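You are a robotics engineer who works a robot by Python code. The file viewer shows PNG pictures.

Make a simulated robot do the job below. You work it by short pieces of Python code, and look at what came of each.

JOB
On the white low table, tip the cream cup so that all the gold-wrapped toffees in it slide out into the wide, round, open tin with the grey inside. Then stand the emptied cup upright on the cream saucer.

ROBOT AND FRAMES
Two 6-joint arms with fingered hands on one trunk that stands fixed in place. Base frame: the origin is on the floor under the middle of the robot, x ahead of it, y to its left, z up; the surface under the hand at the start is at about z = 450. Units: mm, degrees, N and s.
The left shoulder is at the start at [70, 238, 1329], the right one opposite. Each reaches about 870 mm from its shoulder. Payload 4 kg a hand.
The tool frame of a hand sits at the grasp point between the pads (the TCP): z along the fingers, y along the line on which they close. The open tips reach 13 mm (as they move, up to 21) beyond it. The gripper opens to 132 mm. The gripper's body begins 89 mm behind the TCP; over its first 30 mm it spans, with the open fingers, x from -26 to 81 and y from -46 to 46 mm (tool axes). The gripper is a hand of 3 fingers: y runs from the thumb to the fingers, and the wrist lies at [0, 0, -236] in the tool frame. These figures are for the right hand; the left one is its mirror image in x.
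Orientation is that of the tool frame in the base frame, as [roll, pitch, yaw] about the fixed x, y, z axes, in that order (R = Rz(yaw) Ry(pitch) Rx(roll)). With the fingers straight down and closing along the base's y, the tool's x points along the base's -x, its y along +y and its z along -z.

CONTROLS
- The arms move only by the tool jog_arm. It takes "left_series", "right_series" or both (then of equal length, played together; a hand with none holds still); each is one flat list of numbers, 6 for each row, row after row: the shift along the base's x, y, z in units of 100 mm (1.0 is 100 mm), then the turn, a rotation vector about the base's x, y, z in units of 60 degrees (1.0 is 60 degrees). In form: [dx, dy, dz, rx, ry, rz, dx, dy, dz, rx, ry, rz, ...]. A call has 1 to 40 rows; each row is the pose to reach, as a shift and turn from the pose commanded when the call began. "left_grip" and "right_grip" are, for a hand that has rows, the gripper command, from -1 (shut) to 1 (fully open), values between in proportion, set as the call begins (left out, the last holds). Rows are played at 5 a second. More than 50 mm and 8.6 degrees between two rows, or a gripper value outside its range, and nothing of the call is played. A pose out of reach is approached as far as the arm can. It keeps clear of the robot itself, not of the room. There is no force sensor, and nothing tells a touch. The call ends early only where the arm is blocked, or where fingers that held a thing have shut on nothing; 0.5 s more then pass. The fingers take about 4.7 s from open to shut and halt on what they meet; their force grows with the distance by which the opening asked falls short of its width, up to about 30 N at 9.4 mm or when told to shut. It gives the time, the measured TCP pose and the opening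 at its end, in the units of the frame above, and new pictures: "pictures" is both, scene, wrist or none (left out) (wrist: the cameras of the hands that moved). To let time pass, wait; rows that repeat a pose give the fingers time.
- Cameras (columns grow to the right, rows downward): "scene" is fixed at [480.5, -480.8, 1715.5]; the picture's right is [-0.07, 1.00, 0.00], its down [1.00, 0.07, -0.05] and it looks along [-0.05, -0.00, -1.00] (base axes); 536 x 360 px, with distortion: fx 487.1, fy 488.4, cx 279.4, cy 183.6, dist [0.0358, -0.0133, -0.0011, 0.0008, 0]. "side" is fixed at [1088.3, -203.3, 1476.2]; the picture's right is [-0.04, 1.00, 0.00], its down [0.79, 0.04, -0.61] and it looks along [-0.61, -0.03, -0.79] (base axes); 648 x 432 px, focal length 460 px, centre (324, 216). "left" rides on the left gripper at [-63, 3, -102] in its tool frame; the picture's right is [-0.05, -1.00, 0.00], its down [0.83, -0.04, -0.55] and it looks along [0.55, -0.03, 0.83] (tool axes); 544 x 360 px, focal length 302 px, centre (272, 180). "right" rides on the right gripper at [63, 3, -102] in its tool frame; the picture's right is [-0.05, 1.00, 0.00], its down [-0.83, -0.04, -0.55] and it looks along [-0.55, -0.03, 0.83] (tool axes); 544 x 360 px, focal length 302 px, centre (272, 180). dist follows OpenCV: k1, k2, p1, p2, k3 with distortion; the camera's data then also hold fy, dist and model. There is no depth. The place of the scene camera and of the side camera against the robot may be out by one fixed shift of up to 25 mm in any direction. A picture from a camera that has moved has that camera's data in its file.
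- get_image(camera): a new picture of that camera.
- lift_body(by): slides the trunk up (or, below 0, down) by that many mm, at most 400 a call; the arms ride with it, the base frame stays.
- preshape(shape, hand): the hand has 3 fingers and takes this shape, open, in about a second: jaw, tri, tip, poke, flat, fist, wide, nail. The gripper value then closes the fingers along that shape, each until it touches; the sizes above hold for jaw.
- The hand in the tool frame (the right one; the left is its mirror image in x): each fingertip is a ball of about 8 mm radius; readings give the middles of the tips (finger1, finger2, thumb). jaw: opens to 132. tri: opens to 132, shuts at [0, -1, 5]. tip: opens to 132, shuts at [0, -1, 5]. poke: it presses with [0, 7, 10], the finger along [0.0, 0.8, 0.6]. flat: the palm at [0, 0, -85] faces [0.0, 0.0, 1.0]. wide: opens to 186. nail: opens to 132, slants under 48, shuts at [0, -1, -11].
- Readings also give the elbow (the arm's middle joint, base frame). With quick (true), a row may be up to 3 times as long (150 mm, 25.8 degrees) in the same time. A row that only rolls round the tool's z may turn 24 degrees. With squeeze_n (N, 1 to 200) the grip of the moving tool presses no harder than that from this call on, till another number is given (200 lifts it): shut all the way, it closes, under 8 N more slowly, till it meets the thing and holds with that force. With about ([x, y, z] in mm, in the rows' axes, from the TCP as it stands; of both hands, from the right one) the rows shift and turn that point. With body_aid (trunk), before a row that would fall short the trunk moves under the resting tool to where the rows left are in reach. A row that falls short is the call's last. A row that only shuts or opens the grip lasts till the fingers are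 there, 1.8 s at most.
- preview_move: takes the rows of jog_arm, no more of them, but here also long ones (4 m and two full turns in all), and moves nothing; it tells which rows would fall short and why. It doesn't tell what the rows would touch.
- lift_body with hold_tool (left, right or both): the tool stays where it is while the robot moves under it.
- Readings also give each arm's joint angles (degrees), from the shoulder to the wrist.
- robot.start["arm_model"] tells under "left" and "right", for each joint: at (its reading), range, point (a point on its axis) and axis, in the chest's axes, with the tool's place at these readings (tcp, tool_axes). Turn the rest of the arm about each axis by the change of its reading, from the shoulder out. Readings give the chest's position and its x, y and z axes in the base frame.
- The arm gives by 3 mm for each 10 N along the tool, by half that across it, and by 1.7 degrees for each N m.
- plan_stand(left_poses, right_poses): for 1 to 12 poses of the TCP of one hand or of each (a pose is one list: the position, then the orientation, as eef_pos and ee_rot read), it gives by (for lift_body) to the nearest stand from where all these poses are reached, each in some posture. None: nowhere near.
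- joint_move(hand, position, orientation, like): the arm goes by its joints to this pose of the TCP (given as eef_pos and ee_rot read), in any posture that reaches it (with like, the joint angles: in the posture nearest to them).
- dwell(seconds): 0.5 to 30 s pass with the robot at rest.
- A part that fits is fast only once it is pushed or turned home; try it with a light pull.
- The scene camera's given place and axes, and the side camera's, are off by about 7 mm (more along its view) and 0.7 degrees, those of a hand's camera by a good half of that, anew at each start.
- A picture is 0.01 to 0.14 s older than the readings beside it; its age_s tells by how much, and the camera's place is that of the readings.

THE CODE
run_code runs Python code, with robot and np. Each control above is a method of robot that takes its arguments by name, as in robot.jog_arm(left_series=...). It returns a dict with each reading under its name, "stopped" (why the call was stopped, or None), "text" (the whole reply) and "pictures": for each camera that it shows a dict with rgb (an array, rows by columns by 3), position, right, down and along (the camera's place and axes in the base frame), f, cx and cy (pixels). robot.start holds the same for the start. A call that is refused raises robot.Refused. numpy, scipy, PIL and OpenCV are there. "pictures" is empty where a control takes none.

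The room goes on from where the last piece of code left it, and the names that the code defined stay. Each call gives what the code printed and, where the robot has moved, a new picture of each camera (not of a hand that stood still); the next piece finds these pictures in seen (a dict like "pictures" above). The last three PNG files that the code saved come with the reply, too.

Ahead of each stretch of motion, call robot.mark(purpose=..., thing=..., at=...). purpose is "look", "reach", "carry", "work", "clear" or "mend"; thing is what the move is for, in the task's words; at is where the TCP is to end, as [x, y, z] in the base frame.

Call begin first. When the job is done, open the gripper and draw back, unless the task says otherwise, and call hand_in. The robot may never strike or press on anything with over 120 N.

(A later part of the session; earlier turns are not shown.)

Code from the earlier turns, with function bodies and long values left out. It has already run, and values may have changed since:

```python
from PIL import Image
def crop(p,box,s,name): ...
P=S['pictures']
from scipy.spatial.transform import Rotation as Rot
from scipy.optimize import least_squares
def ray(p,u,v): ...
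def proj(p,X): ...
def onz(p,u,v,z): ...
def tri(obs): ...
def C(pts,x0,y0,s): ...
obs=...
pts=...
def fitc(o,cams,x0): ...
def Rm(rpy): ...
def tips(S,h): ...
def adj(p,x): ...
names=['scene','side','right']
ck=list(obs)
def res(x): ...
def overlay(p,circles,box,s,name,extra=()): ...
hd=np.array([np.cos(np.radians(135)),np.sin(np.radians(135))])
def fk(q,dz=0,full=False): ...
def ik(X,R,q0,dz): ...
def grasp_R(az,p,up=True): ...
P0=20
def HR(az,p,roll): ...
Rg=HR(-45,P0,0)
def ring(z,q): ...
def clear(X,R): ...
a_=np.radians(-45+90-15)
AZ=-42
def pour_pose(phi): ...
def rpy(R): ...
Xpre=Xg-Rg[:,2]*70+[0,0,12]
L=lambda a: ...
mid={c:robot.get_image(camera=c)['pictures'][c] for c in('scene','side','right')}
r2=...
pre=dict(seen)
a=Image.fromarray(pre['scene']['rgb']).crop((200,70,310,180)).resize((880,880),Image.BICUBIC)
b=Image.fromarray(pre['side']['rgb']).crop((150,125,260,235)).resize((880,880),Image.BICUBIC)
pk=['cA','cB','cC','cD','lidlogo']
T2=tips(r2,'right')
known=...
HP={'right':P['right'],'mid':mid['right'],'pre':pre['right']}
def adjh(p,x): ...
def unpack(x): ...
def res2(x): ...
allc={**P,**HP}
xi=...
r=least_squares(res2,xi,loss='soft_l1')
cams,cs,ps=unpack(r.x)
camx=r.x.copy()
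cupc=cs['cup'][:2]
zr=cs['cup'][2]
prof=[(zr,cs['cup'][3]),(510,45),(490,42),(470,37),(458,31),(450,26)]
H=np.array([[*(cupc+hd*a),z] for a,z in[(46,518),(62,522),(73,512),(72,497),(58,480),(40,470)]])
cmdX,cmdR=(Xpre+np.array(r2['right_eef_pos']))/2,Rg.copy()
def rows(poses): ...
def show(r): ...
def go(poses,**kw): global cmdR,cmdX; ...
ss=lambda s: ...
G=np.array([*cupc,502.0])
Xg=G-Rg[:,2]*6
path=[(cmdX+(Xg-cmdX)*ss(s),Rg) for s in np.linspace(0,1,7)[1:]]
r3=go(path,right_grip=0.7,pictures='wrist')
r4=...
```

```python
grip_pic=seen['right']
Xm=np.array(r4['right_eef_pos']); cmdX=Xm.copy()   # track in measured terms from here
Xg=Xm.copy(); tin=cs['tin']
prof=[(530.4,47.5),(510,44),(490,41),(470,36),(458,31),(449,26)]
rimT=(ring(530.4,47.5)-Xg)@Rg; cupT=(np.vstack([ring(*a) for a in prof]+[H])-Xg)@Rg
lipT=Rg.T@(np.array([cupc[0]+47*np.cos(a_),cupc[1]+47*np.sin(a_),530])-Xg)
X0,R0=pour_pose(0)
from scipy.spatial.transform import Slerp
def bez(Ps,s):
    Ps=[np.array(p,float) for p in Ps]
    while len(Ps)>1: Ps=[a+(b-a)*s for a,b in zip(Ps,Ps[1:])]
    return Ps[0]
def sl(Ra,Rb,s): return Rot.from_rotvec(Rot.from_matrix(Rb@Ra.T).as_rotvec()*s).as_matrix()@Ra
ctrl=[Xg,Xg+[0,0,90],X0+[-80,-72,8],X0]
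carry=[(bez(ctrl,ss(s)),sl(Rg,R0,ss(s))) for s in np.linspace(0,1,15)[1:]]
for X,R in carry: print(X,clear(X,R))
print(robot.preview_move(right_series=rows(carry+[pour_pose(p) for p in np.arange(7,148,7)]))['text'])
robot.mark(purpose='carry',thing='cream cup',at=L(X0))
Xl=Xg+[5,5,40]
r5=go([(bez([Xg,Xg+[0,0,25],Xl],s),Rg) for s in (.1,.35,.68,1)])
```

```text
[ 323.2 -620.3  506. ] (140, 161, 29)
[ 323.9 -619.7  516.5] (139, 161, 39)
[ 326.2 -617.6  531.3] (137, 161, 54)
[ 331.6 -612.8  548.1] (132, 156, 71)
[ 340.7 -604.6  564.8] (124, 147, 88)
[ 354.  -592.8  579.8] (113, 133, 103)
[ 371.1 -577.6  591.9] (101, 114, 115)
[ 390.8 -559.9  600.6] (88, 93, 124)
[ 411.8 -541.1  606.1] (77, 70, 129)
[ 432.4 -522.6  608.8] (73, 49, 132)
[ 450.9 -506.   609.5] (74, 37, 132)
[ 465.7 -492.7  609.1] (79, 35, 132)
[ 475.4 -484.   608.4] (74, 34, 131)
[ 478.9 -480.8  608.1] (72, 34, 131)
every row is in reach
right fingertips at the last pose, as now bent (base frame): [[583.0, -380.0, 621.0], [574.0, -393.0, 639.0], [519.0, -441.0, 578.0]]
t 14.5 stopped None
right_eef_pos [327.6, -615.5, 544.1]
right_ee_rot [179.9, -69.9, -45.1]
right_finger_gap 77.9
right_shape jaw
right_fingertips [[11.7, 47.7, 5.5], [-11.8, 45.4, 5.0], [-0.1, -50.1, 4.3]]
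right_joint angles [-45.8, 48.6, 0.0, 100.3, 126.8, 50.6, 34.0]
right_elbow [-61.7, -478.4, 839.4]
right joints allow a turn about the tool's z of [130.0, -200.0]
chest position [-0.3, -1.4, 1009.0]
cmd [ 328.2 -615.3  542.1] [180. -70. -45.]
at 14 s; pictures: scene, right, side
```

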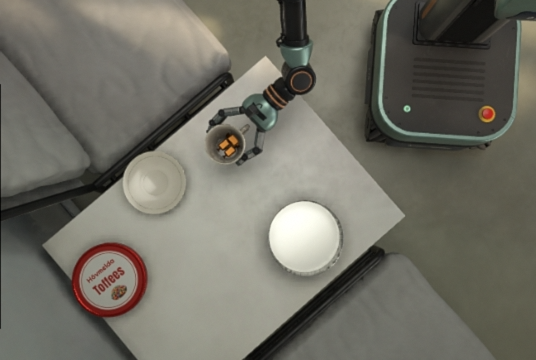

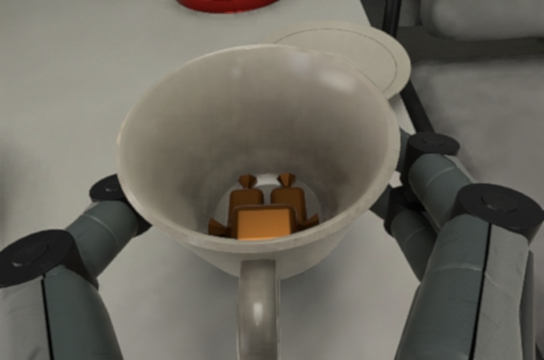

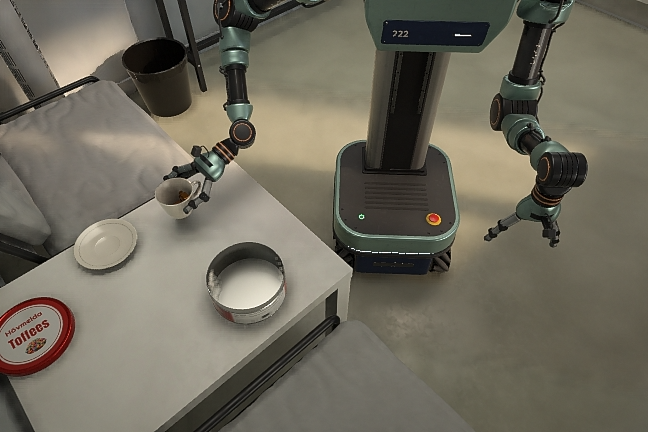

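```python
lift_pic=seen['right']
cmdX=cmdX+[0,0,1.0]
X1,R1=pour_pose(25)
ctrl=[cmdX,cmdX+[20,18,55],X1+[-70,-60,8],X1]
carry=[]
for s in np.linspace(0,1,13)[1:]:
    u=ss(s); phi=25*np.clip((s-.5)/.5,0,1)**1.5
    carry.append((bez(ctrl,u),HR(-45+(AZ+45)*u,P0,-phi)))
print([clear(*c) for c in carry])
robot.mark(purpose='carry',thing='cream cup',at=L(X1))
r6=go(carry)
```

```text
[(134, 158, 69), (130, 154, 78), (125, 147, 89), (116, 136, 101), (105, 120, 113), (92, 101, 122), (80, 80, 128), (70, 59, 131), (65, 42, 133), (65, 31, 133), (65, 28, 128), (63, 27, 123)]
t 17.3 stopped None
right_eef_pos [480.9, -488.5, 606.8]
right_ee_rot [130.9, -58.6, 11.6]
right_finger_gap 77.9
right_shape jaw
right_fingertips [[11.7, 47.7, 5.5], [-11.8, 45.4, 5.0], [-0.1, -50.1, 4.3]]
right_joint angles [-19.4, 24.6, 0.0, 109.7, 137.4, 52.3, -39.0]
right_elbow [0.4, -371.9, 723.8]
right joints allow a turn about the tool's z of [210.0, -130.0]
chest position [1.5, -1.6, 1009.8]
cmd [ 479.7 -488.1  607.3] [130.7 -58.4  11.7]
at 17 s; pictures: scene, right, side
```

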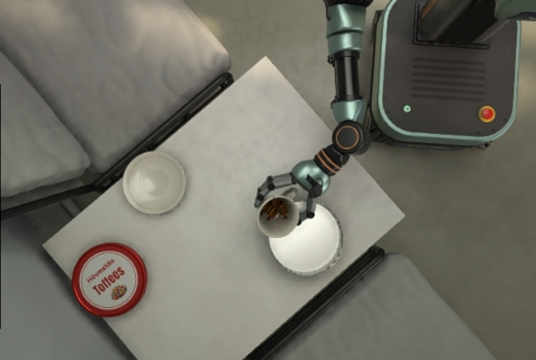

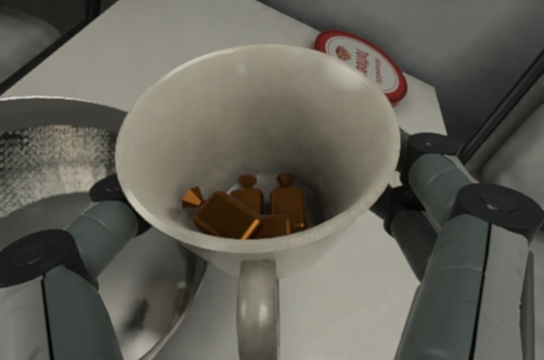

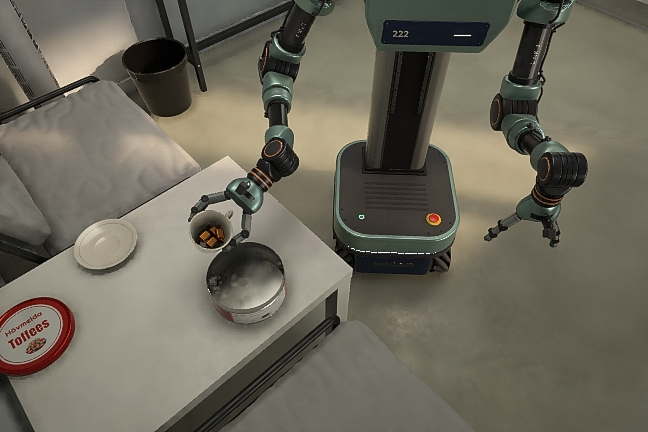

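```python
crop(seen['side'],(180,195,260,265),12,'a.png')
phis=[28,33,40,47,54,61,68,74,80,85,89,93,97,101,105,109,113,117,121,125,129,133,136,139,140]
pour=[pour_pose(p) for p in phis]
print([clear(*c) for c in pour])
robot.mark(purpose='work',thing='tip the toffees from the cream cup into the tin',at=L(pour[-1][0]))
r7=go(pour)
```

```text
[(60, 27, 120), (56, 28, 116), (50, 30, 111), (45, 32, 106), (40, 33, 101), (36, 35, 97), (35, 37, 96), (34, 40, 95), (34, 42, 94), (34, 45, 94), (34, 46, 93), (35, 49, 94), (36, 51, 94), (37, 54, 95), (38, 56, 95), (39, 58, 96), (40, 59, 97), (42, 62, 98), (45, 64, 99), (42, 65, 101), (37, 64, 102), (33, 62, 103), (29, 61, 99), (26, 59, 95), (25, 59, 94)]
t 22.6 stopped None
right_eef_pos [543.9, -413.1, 603.0]
right_ee_rot [101.1, 49.6, 56.3]
right_finger_gap 77.8
right_shape jaw
right_fingertips [[11.7, 47.7, 5.5], [-11.8, 45.4, 5.0], [-0.1, -50.1, 4.3]]
right_joint angles [-7.7, 3.2, 0.0, 93.4, 98.9, 42.2, -141.4]
right_elbow [55.2, -257.0, 689.5]
right joints allow a turn about the tool's z of [310.0, -30.0]
chest position [1.8, -1.1, 1009.8]
cmd [ 541.9 -414.   603.4] [100.8  49.5  56.3]
at 23 s; pictures: scene, right, side, a.png
```

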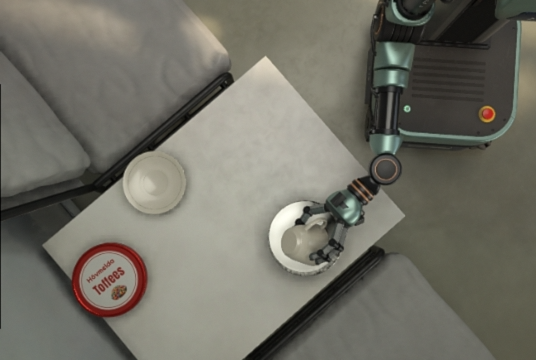

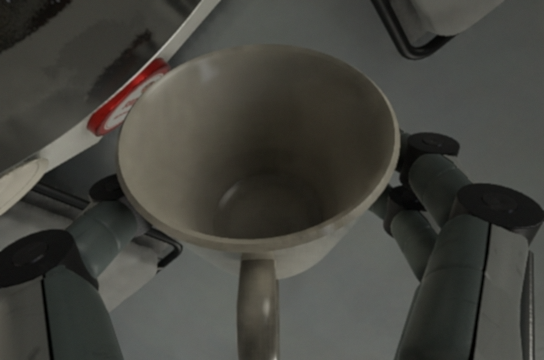

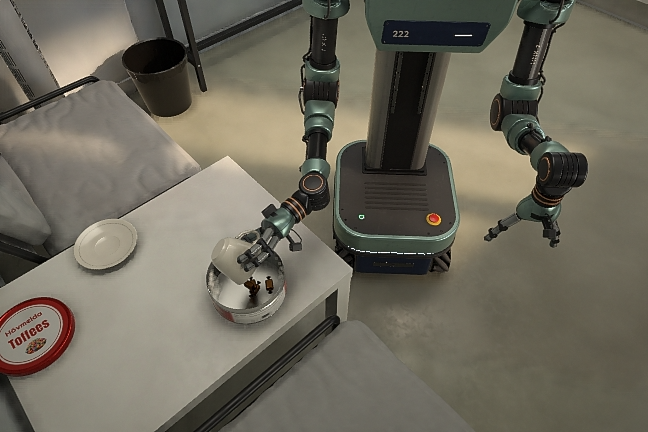

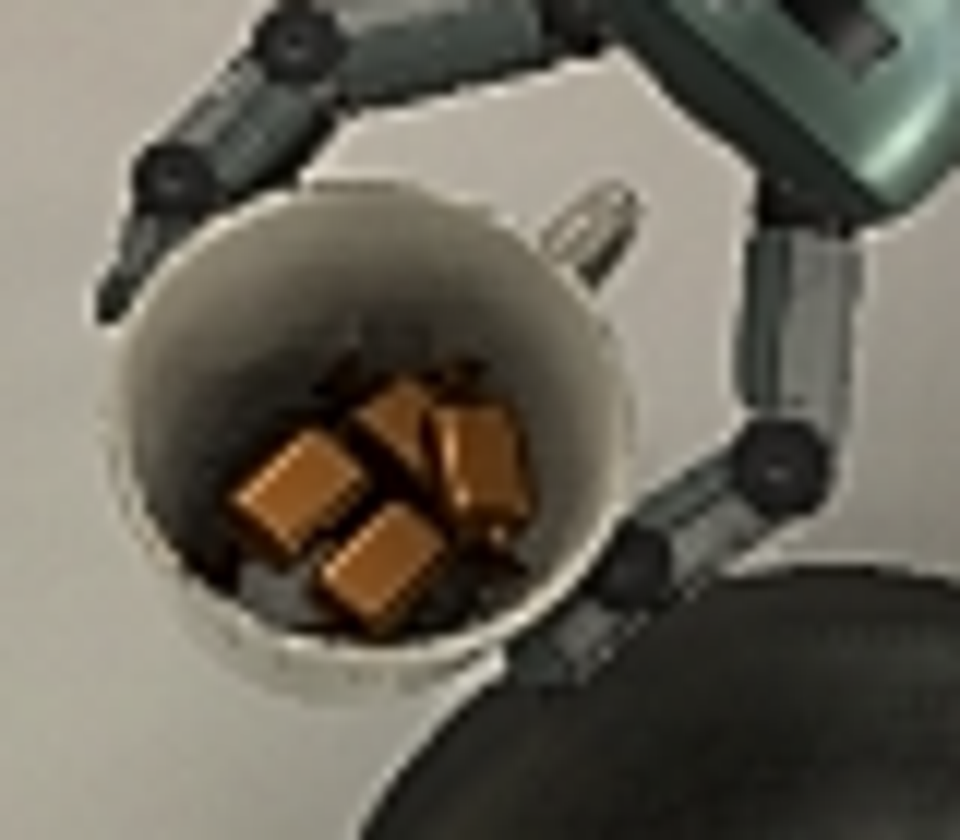

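```python
crop(seen['side'],(200,225,300,330),10,'a.png')
crop(seen['right'],(100,30,420,360),3,'b.png')
crop(grip_pic,(100,30,420,360),3,'c.png')
pour_pic=seen['right']
```

```text
at 23 s; pictures: a.png, b.png, c.png
```

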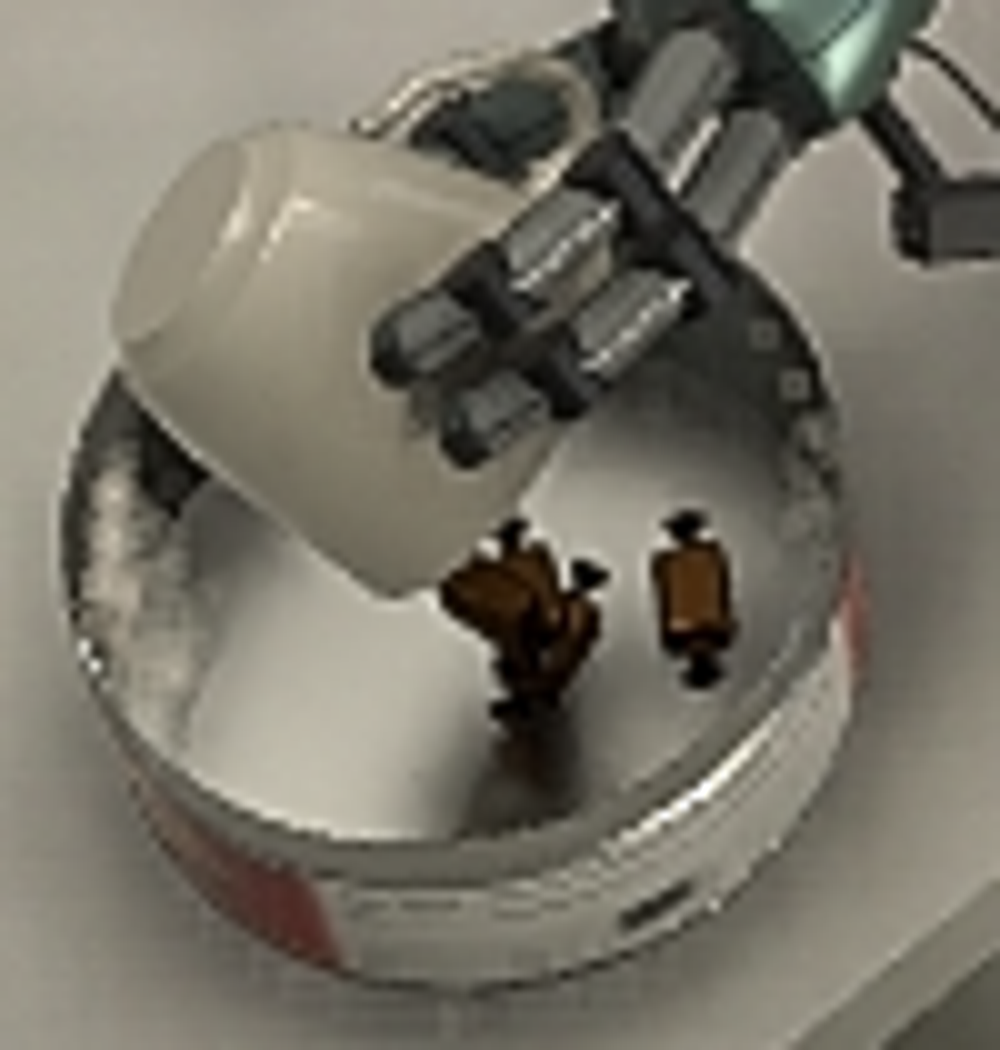

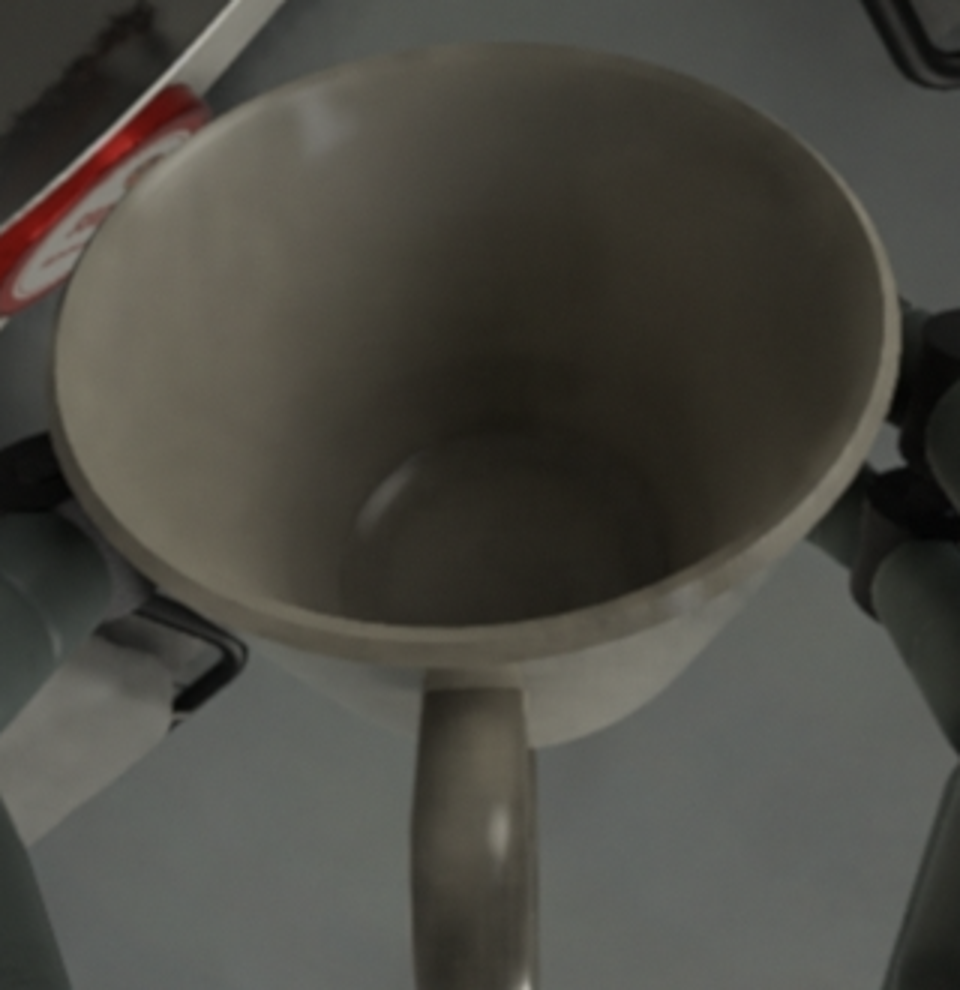

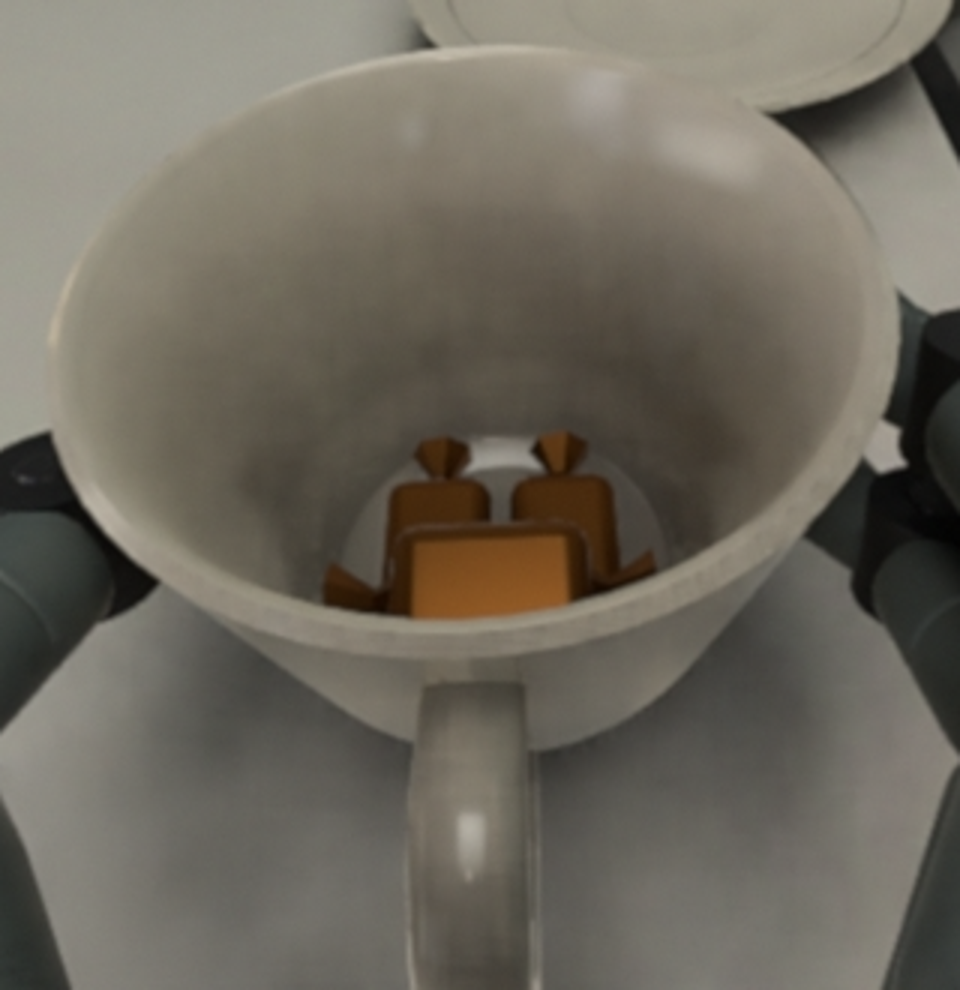

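```python
botT=Rg.T@(np.array([*cupc,449])-Xg)+[0,-0.5,0.5]
sc=(cs['well'][:2]+cs['saucer'][:2])/2
AS=-58; Rs=HR(AS,P0+0.3,0); Xs=np.r_[sc,457]-Rs@botT; Xa=Xs+[0,0,18]
ctrl=[cmdX,cmdX+[-25,-45,25],np.array([470,-600,650]),Xa+[0,0,100],Xa]
N=26; back=[]
from scipy.interpolate import PchipInterpolator as PI
fphi=PI([0,.04,.12,.62,.76,.84,1],[140,136,122,22,3,0,0])
for s in np.linspace(0,1,N+1)[1:]:
    u=ss(s); phi=float(fphi(s))
    back.append((bez(ctrl,u),HR(AZ+(AS-AZ)*u,np.interp(phi,[0,40,140],[P0+.3,P0,7]),-phi)))
q=np.array(r7['right_joint angles']); ok=True
for X,R in back:
    q,e=ik(X,R,q,-320); c=clear(X,R); print(X,c,q); ok&=min(c)>18 and e<1
pv=robot.preview_move(right_series=rows(back))['text']; print(pv)
if ok and 'every row is in reach' in pv:
    robot.mark(purpose='carry',thing='emptied cream cup to the cream saucer',at=L(Xs))
    r8=go(back)
```

```text
[ 541.5 -414.8  603.9] (29, 59, 98) [  -8.2    3.6    0.    93.7   99.9   42.2 -137.9]
[ 540.2 -417.2  605.1] (36, 61, 102) [  -8.4    4.1    0.    94.7  102.3   42.6 -133.8]
[ 538.1 -421.4  607.1] (45, 64, 100) [  -8.7    4.8    0.    96.   105.4   43.3 -128.8]
[ 535.1 -427.8  609.7] (52, 67, 99) [  -9.1    6.     0.    97.5  108.8   44.3 -123.8]
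[ 531.1 -436.6  612.8] (53, 67, 100) [  -9.5    7.6    0.    99.   112.6   45.7 -118.2]
[ 526.3 -448.4  616.2] (50, 63, 102) [ -10.2   10.     0.   100.6  116.8   47.3 -112.1]
[ 520.5 -463.3  619.7] (46, 60, 105) [ -10.9   13.1    0.   102.2  121.4   49.3 -105.1]
[ 513.9 -481.6  623.1] (42, 59, 109) [-11.8  17.1   0.  103.6 126.2  51.4 -97.1]
[ 506.5 -503.1  626.2] (42, 61, 114) [-12.9  22.    0.  104.5 131.1  53.6 -87.9]
[ 498.4 -527.7  628.5] (47, 69, 118) [-14.2  27.7   0.  105.  136.2  55.5 -77.7]
[ 490.  -555.   629.9] (57, 82, 123) [-15.8  33.9   0.  104.7 141.2  56.9 -66.4]
[ 481.3 -584.1  630. ] (74, 99, 127) [-17.7  40.3   0.  103.6 145.9  57.4 -54.4]
[ 472.7 -614.3  628.7] (95, 120, 131) [-19.7  46.3   0.  101.7 150.1  56.8 -42.3]
[ 464.3 -644.7  625.6] (118, 144, 133) [-21.4  51.1   0.   98.7 152.5  55.  -30.3]
[ 456.5 -674.   620.8] (140, 168, 133) [-22.4  54.1   0.   94.8 153.4  52.4 -19.4]
[ 449.4 -701.5  614.2] (160, 191, 131) [-22.5  55.6   0.   90.3 153.4  49.2 -10.1]
[ 443.3 -726.   606. ] (174, 212, 128) [-21.6  55.8   0.   85.4 152.6  45.7  -2.1]
[ 438.1 -747.   596.3] (177, 230, 120) [-19.7  54.9   0.   80.3 151.2  42.2   5. ]
[ 434.  -763.9  585.5] (178, 244, 109) [-17.3  53.4   0.   75.2 149.1  38.9  10.7]
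[ 431.  -776.8  574.1] (178, 255, 98) [-14.6  51.5   0.   70.3 146.5  35.9  14.3]
[ 428.9 -785.8  562.7] (176, 262, 86) [-11.8  49.7   0.   65.7 143.5  33.4  17.2]
[ 427.7 -791.4  551.9] (173, 265, 75) [ -9.3  47.9   0.   61.7 140.2  31.5  19.1]
[ 427.  -794.3  542.4] (169, 267, 66) [ -7.2  46.4   0.   58.3 137.   30.   20.6]
[ 426.7 -795.5  534.9] (166, 268, 58) [ -5.5  45.2   0.   55.7 134.3  29.   22. ]
[ 426.7 -795.9  530. ] (163, 268, 54) [ -4.4  44.5   0.   54.1 132.4  28.5  23. ]
[ 426.7 -795.9  528.3] (163, 268, 52) [ -4.1  44.2   0.   53.5 131.8  28.3  23.4]
Traceback (most recent call last):
  File "code16", line 15, in <module>
    pv=robot.preview_move(right_series=rows(back))['text']; print(pv)
                                       ~~~~^^^^^^
  File "code11", line 6, in rows
    assert np.linalg.norm(X-pX)<50 and np.degrees(Rot.from_matrix(R@pR.T).magnitude())<8.6,(X,pX)
           ^^^^^^^^^^^^^^^^^^^^^^^^^^^^^^^^^^^^^^^^^^^^^^^^^^^^^^^^^^^^^^^^^^^^^^^^^^^^^^^
AssertionError: (array([ 506.5, -503.1,  626.2]), array([ 513.9, -481.6,  623.1]))
at 23 s; pictures: none, as the robot has not moved
```

```python
phs=np.r_[137,np.linspace(131,8,18),3,np.zeros(6)]
back=[]
for s,phi in zip(np.linspace(0,1,27)[1:],phs):
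    u=ss(s)
    back.append((bez(ctrl,u),HR(AZ+(AS-AZ)*u,np.interp(phi,[0,40,140],[P0+.3,P0,7]),-phi)))
cl=np.array([clear(*b) for b in back]); print(cl.min(0))
pv=robot.preview_move(right_series=rows(back))['text']; print(pv)
if cl.min()>18 and 'every row is in reach' in pv:
    robot.mark(purpose='carry',thing='emptied cream cup to the cream saucer',at=L(Xs))
    r8=go(back)
```

```text
[28 59 52]
every row is in reach
right fingertips at the last pose, as now bent (base frame): [[391.0, -830.0, 539.0], [389.0, -821.0, 516.0], [472.0, -773.0, 528.0]]
t 29.0 stopped None
right_eef_pos [426.8, -796.7, 529.9]
right_ee_rot [179.8, -69.6, -57.8]
right_finger_gap 77.9
right_shape jaw
right_fingertips [[11.7, 47.7, 5.5], [-11.8, 45.4, 5.0], [-0.1, -50.1, 4.3]]
right_joint angles [-4.7, 44.6, 0.0, 54.7, 132.7, 28.8, 22.9]
right_elbow [80.3, -462.1, 780.8]
right joints allow a turn about the tool's z of [150.0, -190.0]
chest position [2.3, -1.0, 1008.9]
cmd [ 426.7 -795.9  528.3] [180.  -69.7 -58. ]
at 29 s; pictures: scene, right, side
```

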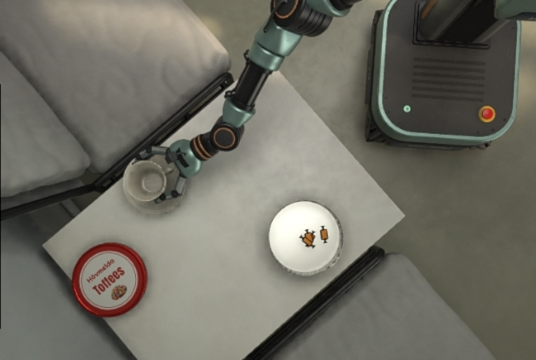

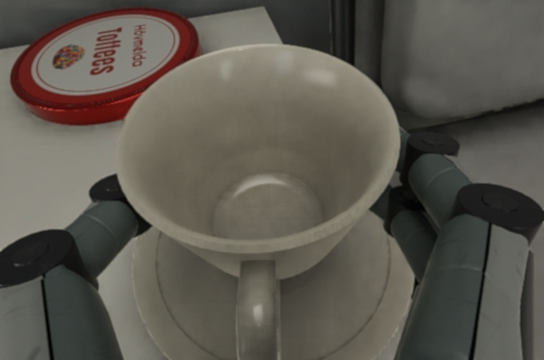

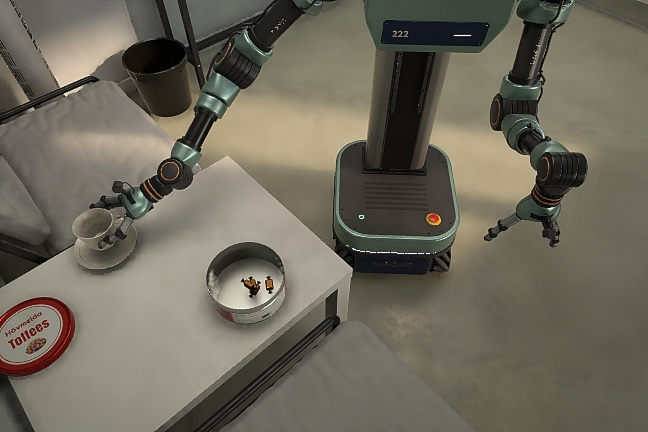

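```python
Xm=np.array(r8['right_eef_pos']);Rmm=Rm(r8['right_ee_rot'])
b=Xm+Rmm@botT; print('cup foot',b,'saucer',sc)
rimW=Xm+rimT@Rmm.T
above_pic=seen['right']
overlay(adjh(seen['right'],camx[15:21]),[cs['saucer'],cs['well'],(*b,26)],(100,30,440,360),3,'a.png',[rimW])
overlay({**cams['side'],'rgb':seen['side']['rgb']},[cs['saucer'],(*b,26)],(60,190,150,280),10,'b.png',[rimW])
crop(seen['scene'],(265,195,350,280),10,'c.png')
```

```text
cup foot [ 430.3 -801.6  476.6] saucer [ 430.2 -800.9]
at 29 s; pictures: a.png, b.png, c.png
```

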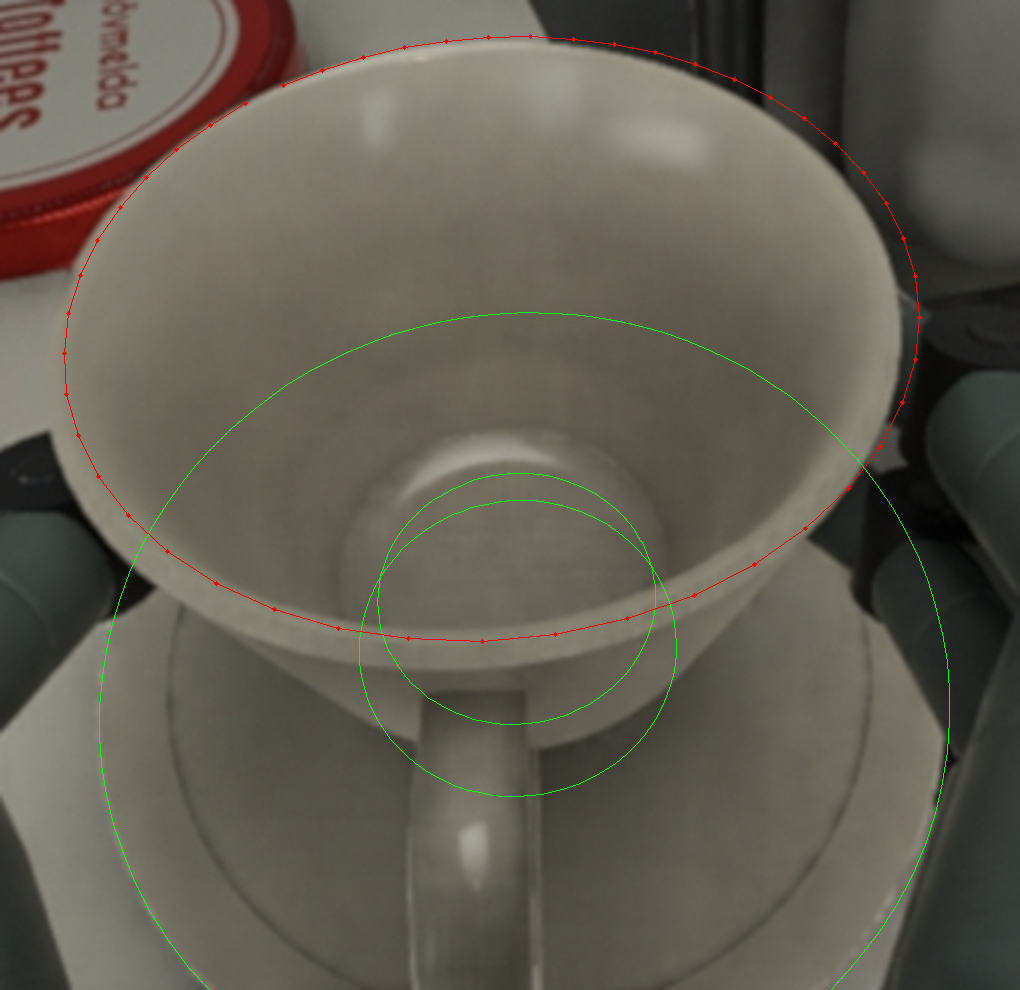

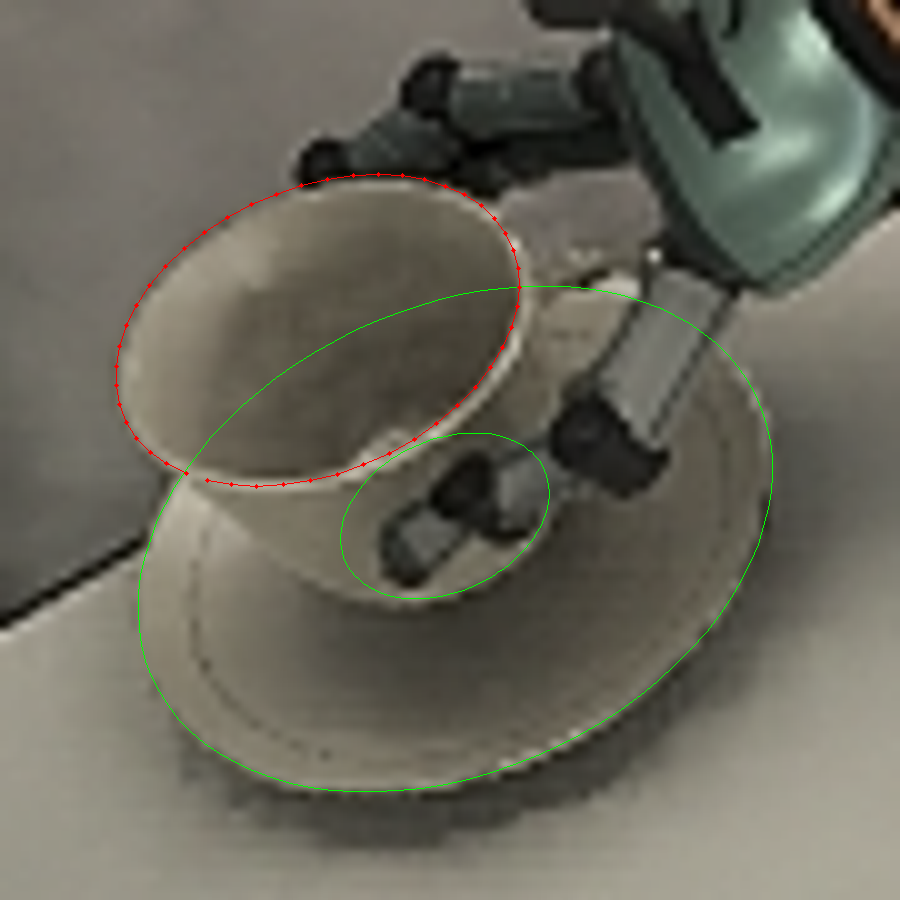

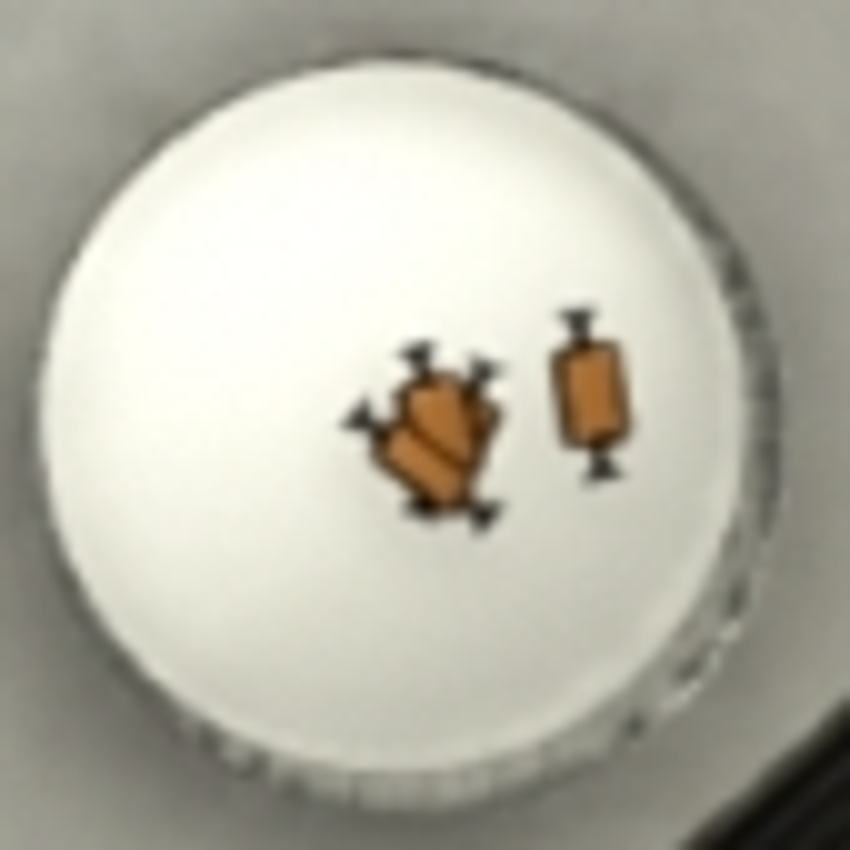

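```python
d=np.array([0,0.4,-21.0])+Rs[:,1]*1.0
Xe=cmdX+d
robot.mark(purpose='carry',thing='emptied cream cup onto the cream saucer',at=L(Xe))
r9=go([(cmdX+d*s,cmdR) for s in (.2,.5,.75,.9,1)])
Xm=np.array(r9['right_eef_pos']);Rmm=Rm(r9['right_ee_rot']); print(Xm+Rmm@botT)
p=robot.get_image(camera='right')['pictures']['right']
overlay(adjh(p,camx[15:21]),[cs['saucer']],(100,30,440,360),3,'a.png',[Xm+rimT@Rmm.T])
```

```text
t 30.4 stopped None
right_eef_pos [426.4, -797.9, 508.0]
right_ee_rot [179.8, -69.7, -57.6]
right_finger_gap 77.8
right_shape jaw
right_fingertips [[11.7, 47.7, 5.5], [-11.8, 45.4, 5.0], [-0.1, -50.1, 4.3]]
right_joint angles [-0.4, 41.7, 0.0, 47.0, 122.1, 25.7, 30.1]
right_elbow [97.1, -451.2, 771.2]
right joints allow a turn about the tool's z of [140.0, -200.0]
chest position [2.2, -0.7, 1009.0]
cmd [ 425.8 -796.   507.3] [180.  -69.7 -58. ]
[ 429.9 -802.9  454.7]
at 30 s; pictures: scene, right, side, a.png
```

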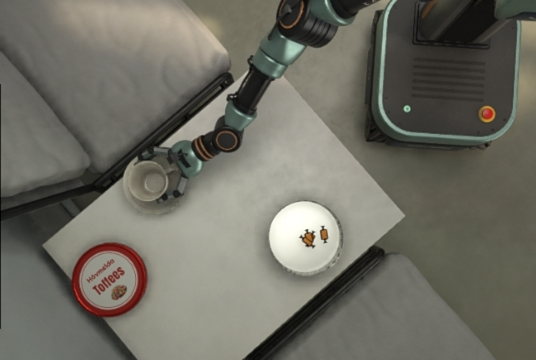

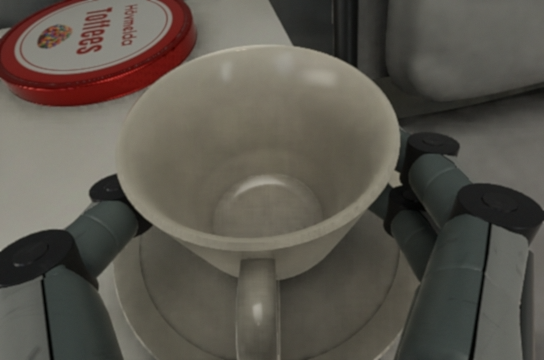

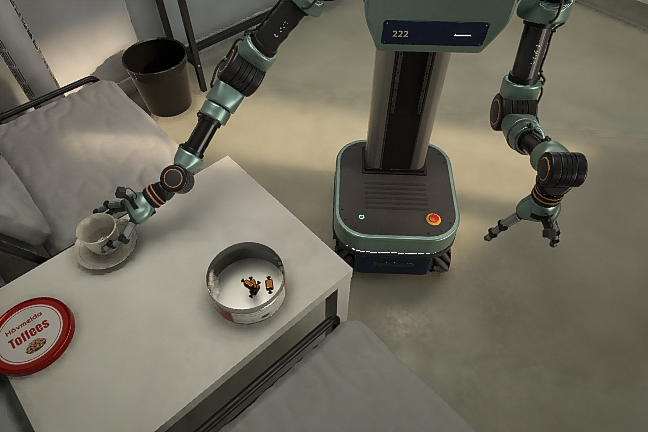

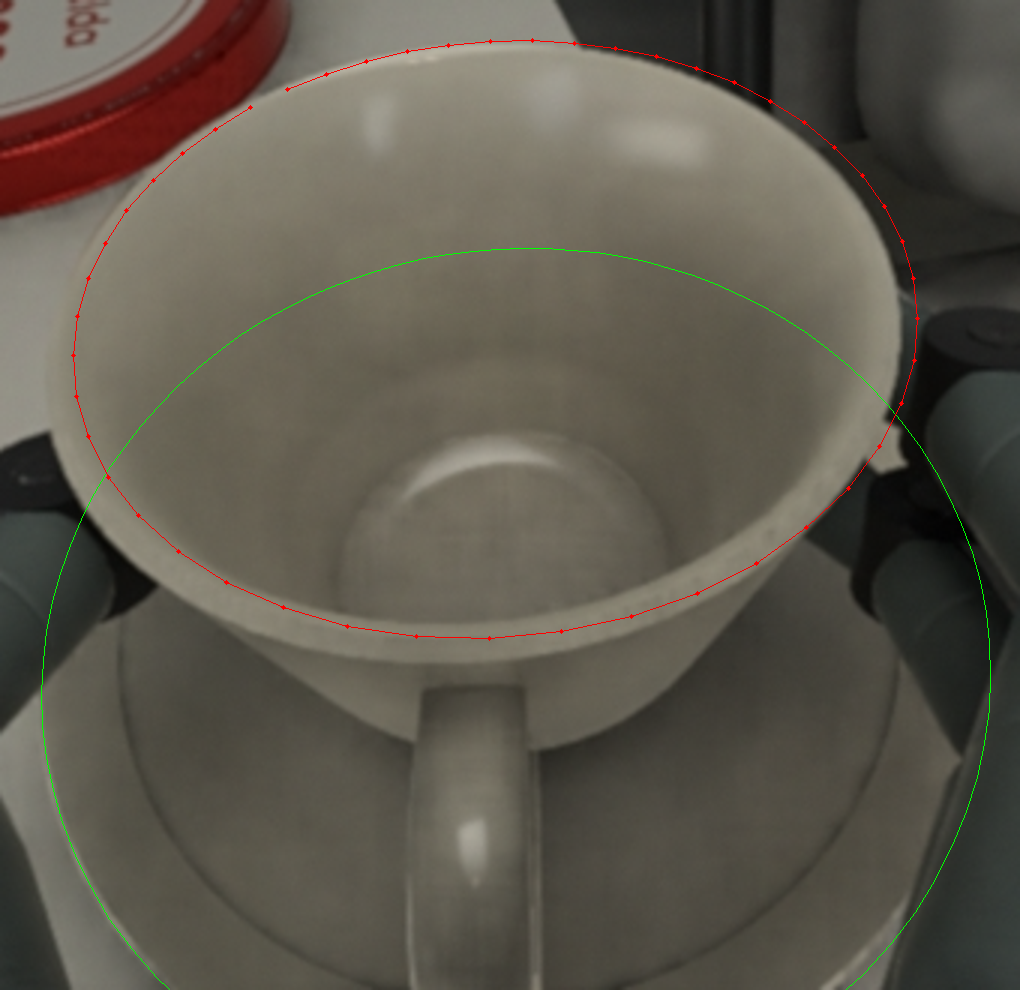

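```python
Xr=cmdX-Rs[:,2]*120+[0,0,60]
robot.mark(purpose='clear',thing='cream cup on the cream saucer',at=L(Xr))
r10=go([(cmdX,cmdR)],right_grip=0.8)
if r10['right_finger_gap']>108:
    ctrl=[cmdX,cmdX-Rs[:,2]*70,Xr]
    r11=go([(bez(ctrl,ss(s)),Rs) for s in np.linspace(0,1,9)[1:]],right_grip=1)
fin={c:robot.get_image(camera=c)['pictures'][c] for c in('scene','side','right')}
overlay(adjh(fin['right'],camx[15:21]),[cs['saucer'],(*sc,536.3,47.5)],(150,0,400,250),4,'a.png')
overlay({**cams['side'],'rgb':fin['side']['rgb']},[cs['saucer'],(*sc,536.3,47.5),cs['tin']],(50,180,310,340),5,'b.png')
```

```text
t 32.0 stopped None
right_eef_pos [426.2, -797.6, 507.7]
right_ee_rot [179.8, -69.7, -57.7]
right_finger_gap 118.7
right_shape jaw
right_fingertips [[11.6, 67.3, 5.9], [-12.4, 67.0, 5.2], [-0.1, -69.5, 3.5]]
right_joint angles [-0.4, 41.6, 0.0, 47.0, 122.2, 25.7, 30.0]
right_elbow [97.1, -451.2, 771.2]
right joints allow a turn about the tool's z of [140.0, -200.0]
chest position [2.2, -0.7, 1009.0]
cmd [ 425.8 -796.   507.3] [180.  -69.7 -58. ]
t 34.2 stopped None
right_eef_pos [368.1, -700.9, 612.0]
right_ee_rot [179.9, -69.7, -57.7]
right_finger_gap 131.5
right_shape jaw
right_fingertips [[11.5, 74.3, 6.1], [-11.8, 74.7, 5.1], [0.6, -74.7, 3.9]]
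right_joint angles [-43.1, 68.6, 0.0, 100.0, 155.1, 62.1, 34.0]
right_elbow [12.2, -536.0, 905.5]
right joints allow a turn about the tool's z of [130.0, -200.0]
chest position [1.9, -0.7, 1009.0]
cmd [ 366.2 -700.6  608.9] [180.  -69.7 -58. ]
at 34 s; pictures: scene, right, side, a.png, b.png
```

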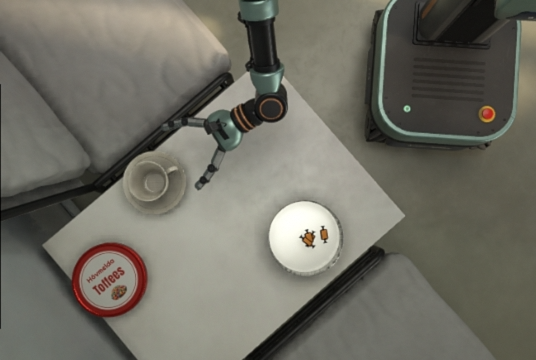

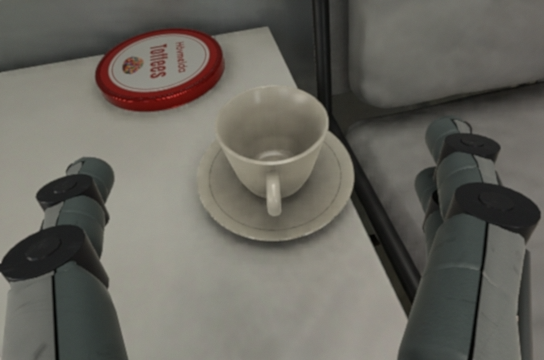

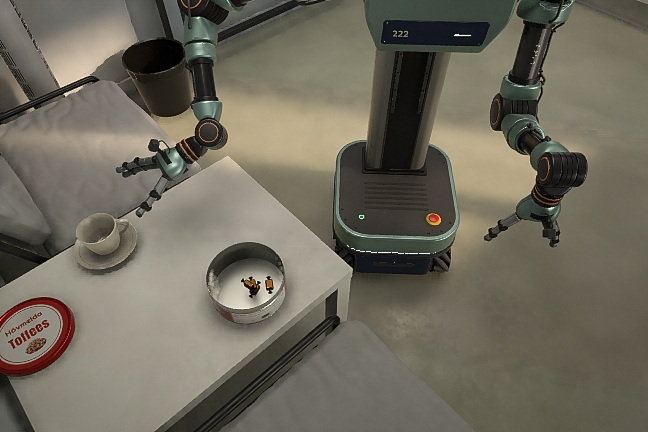

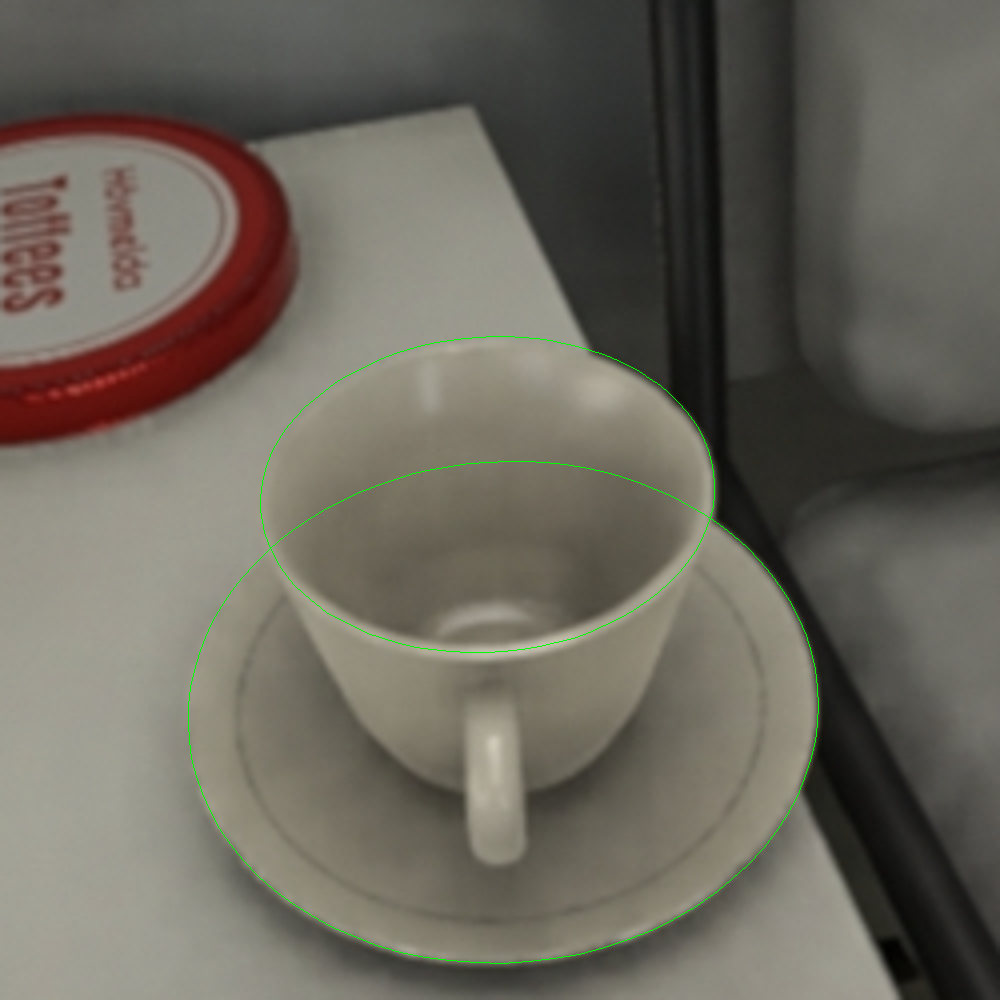

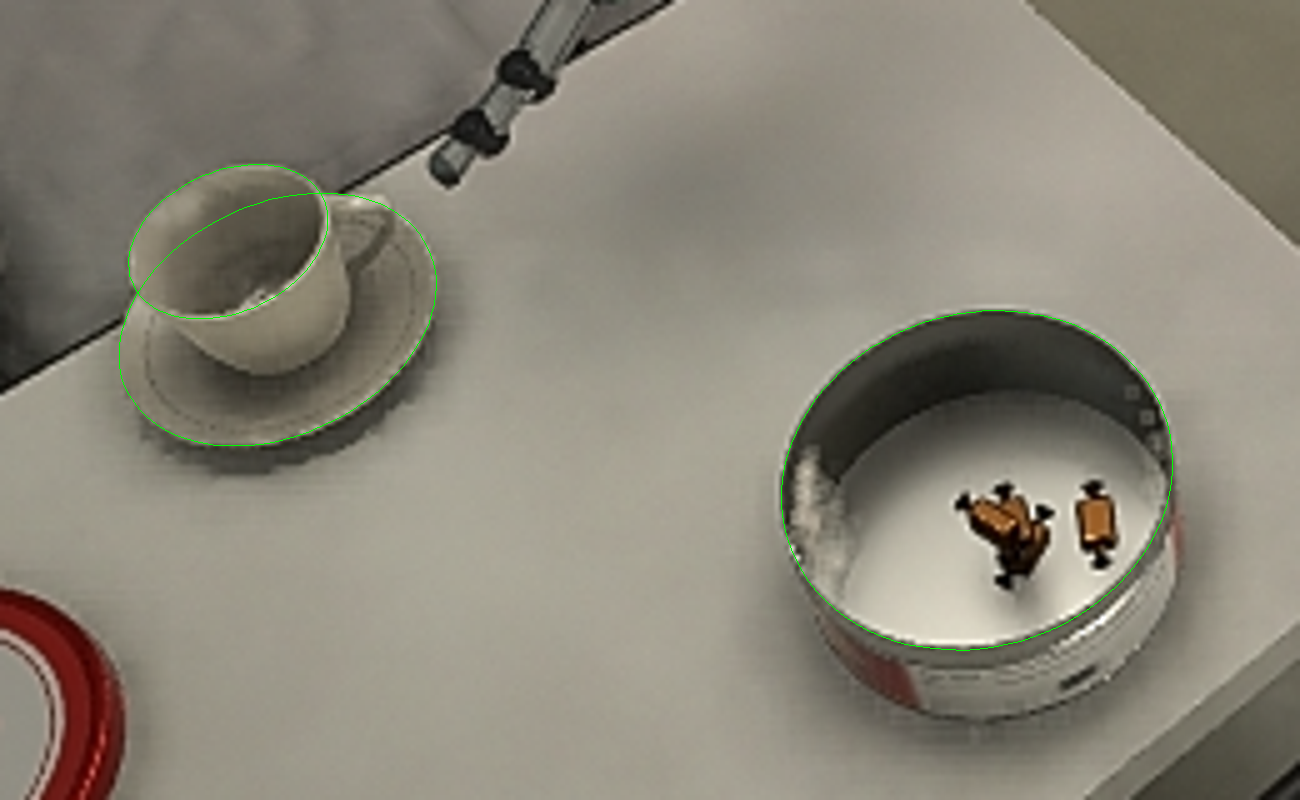

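Request:
hand_in()

```text
Handed in.
```

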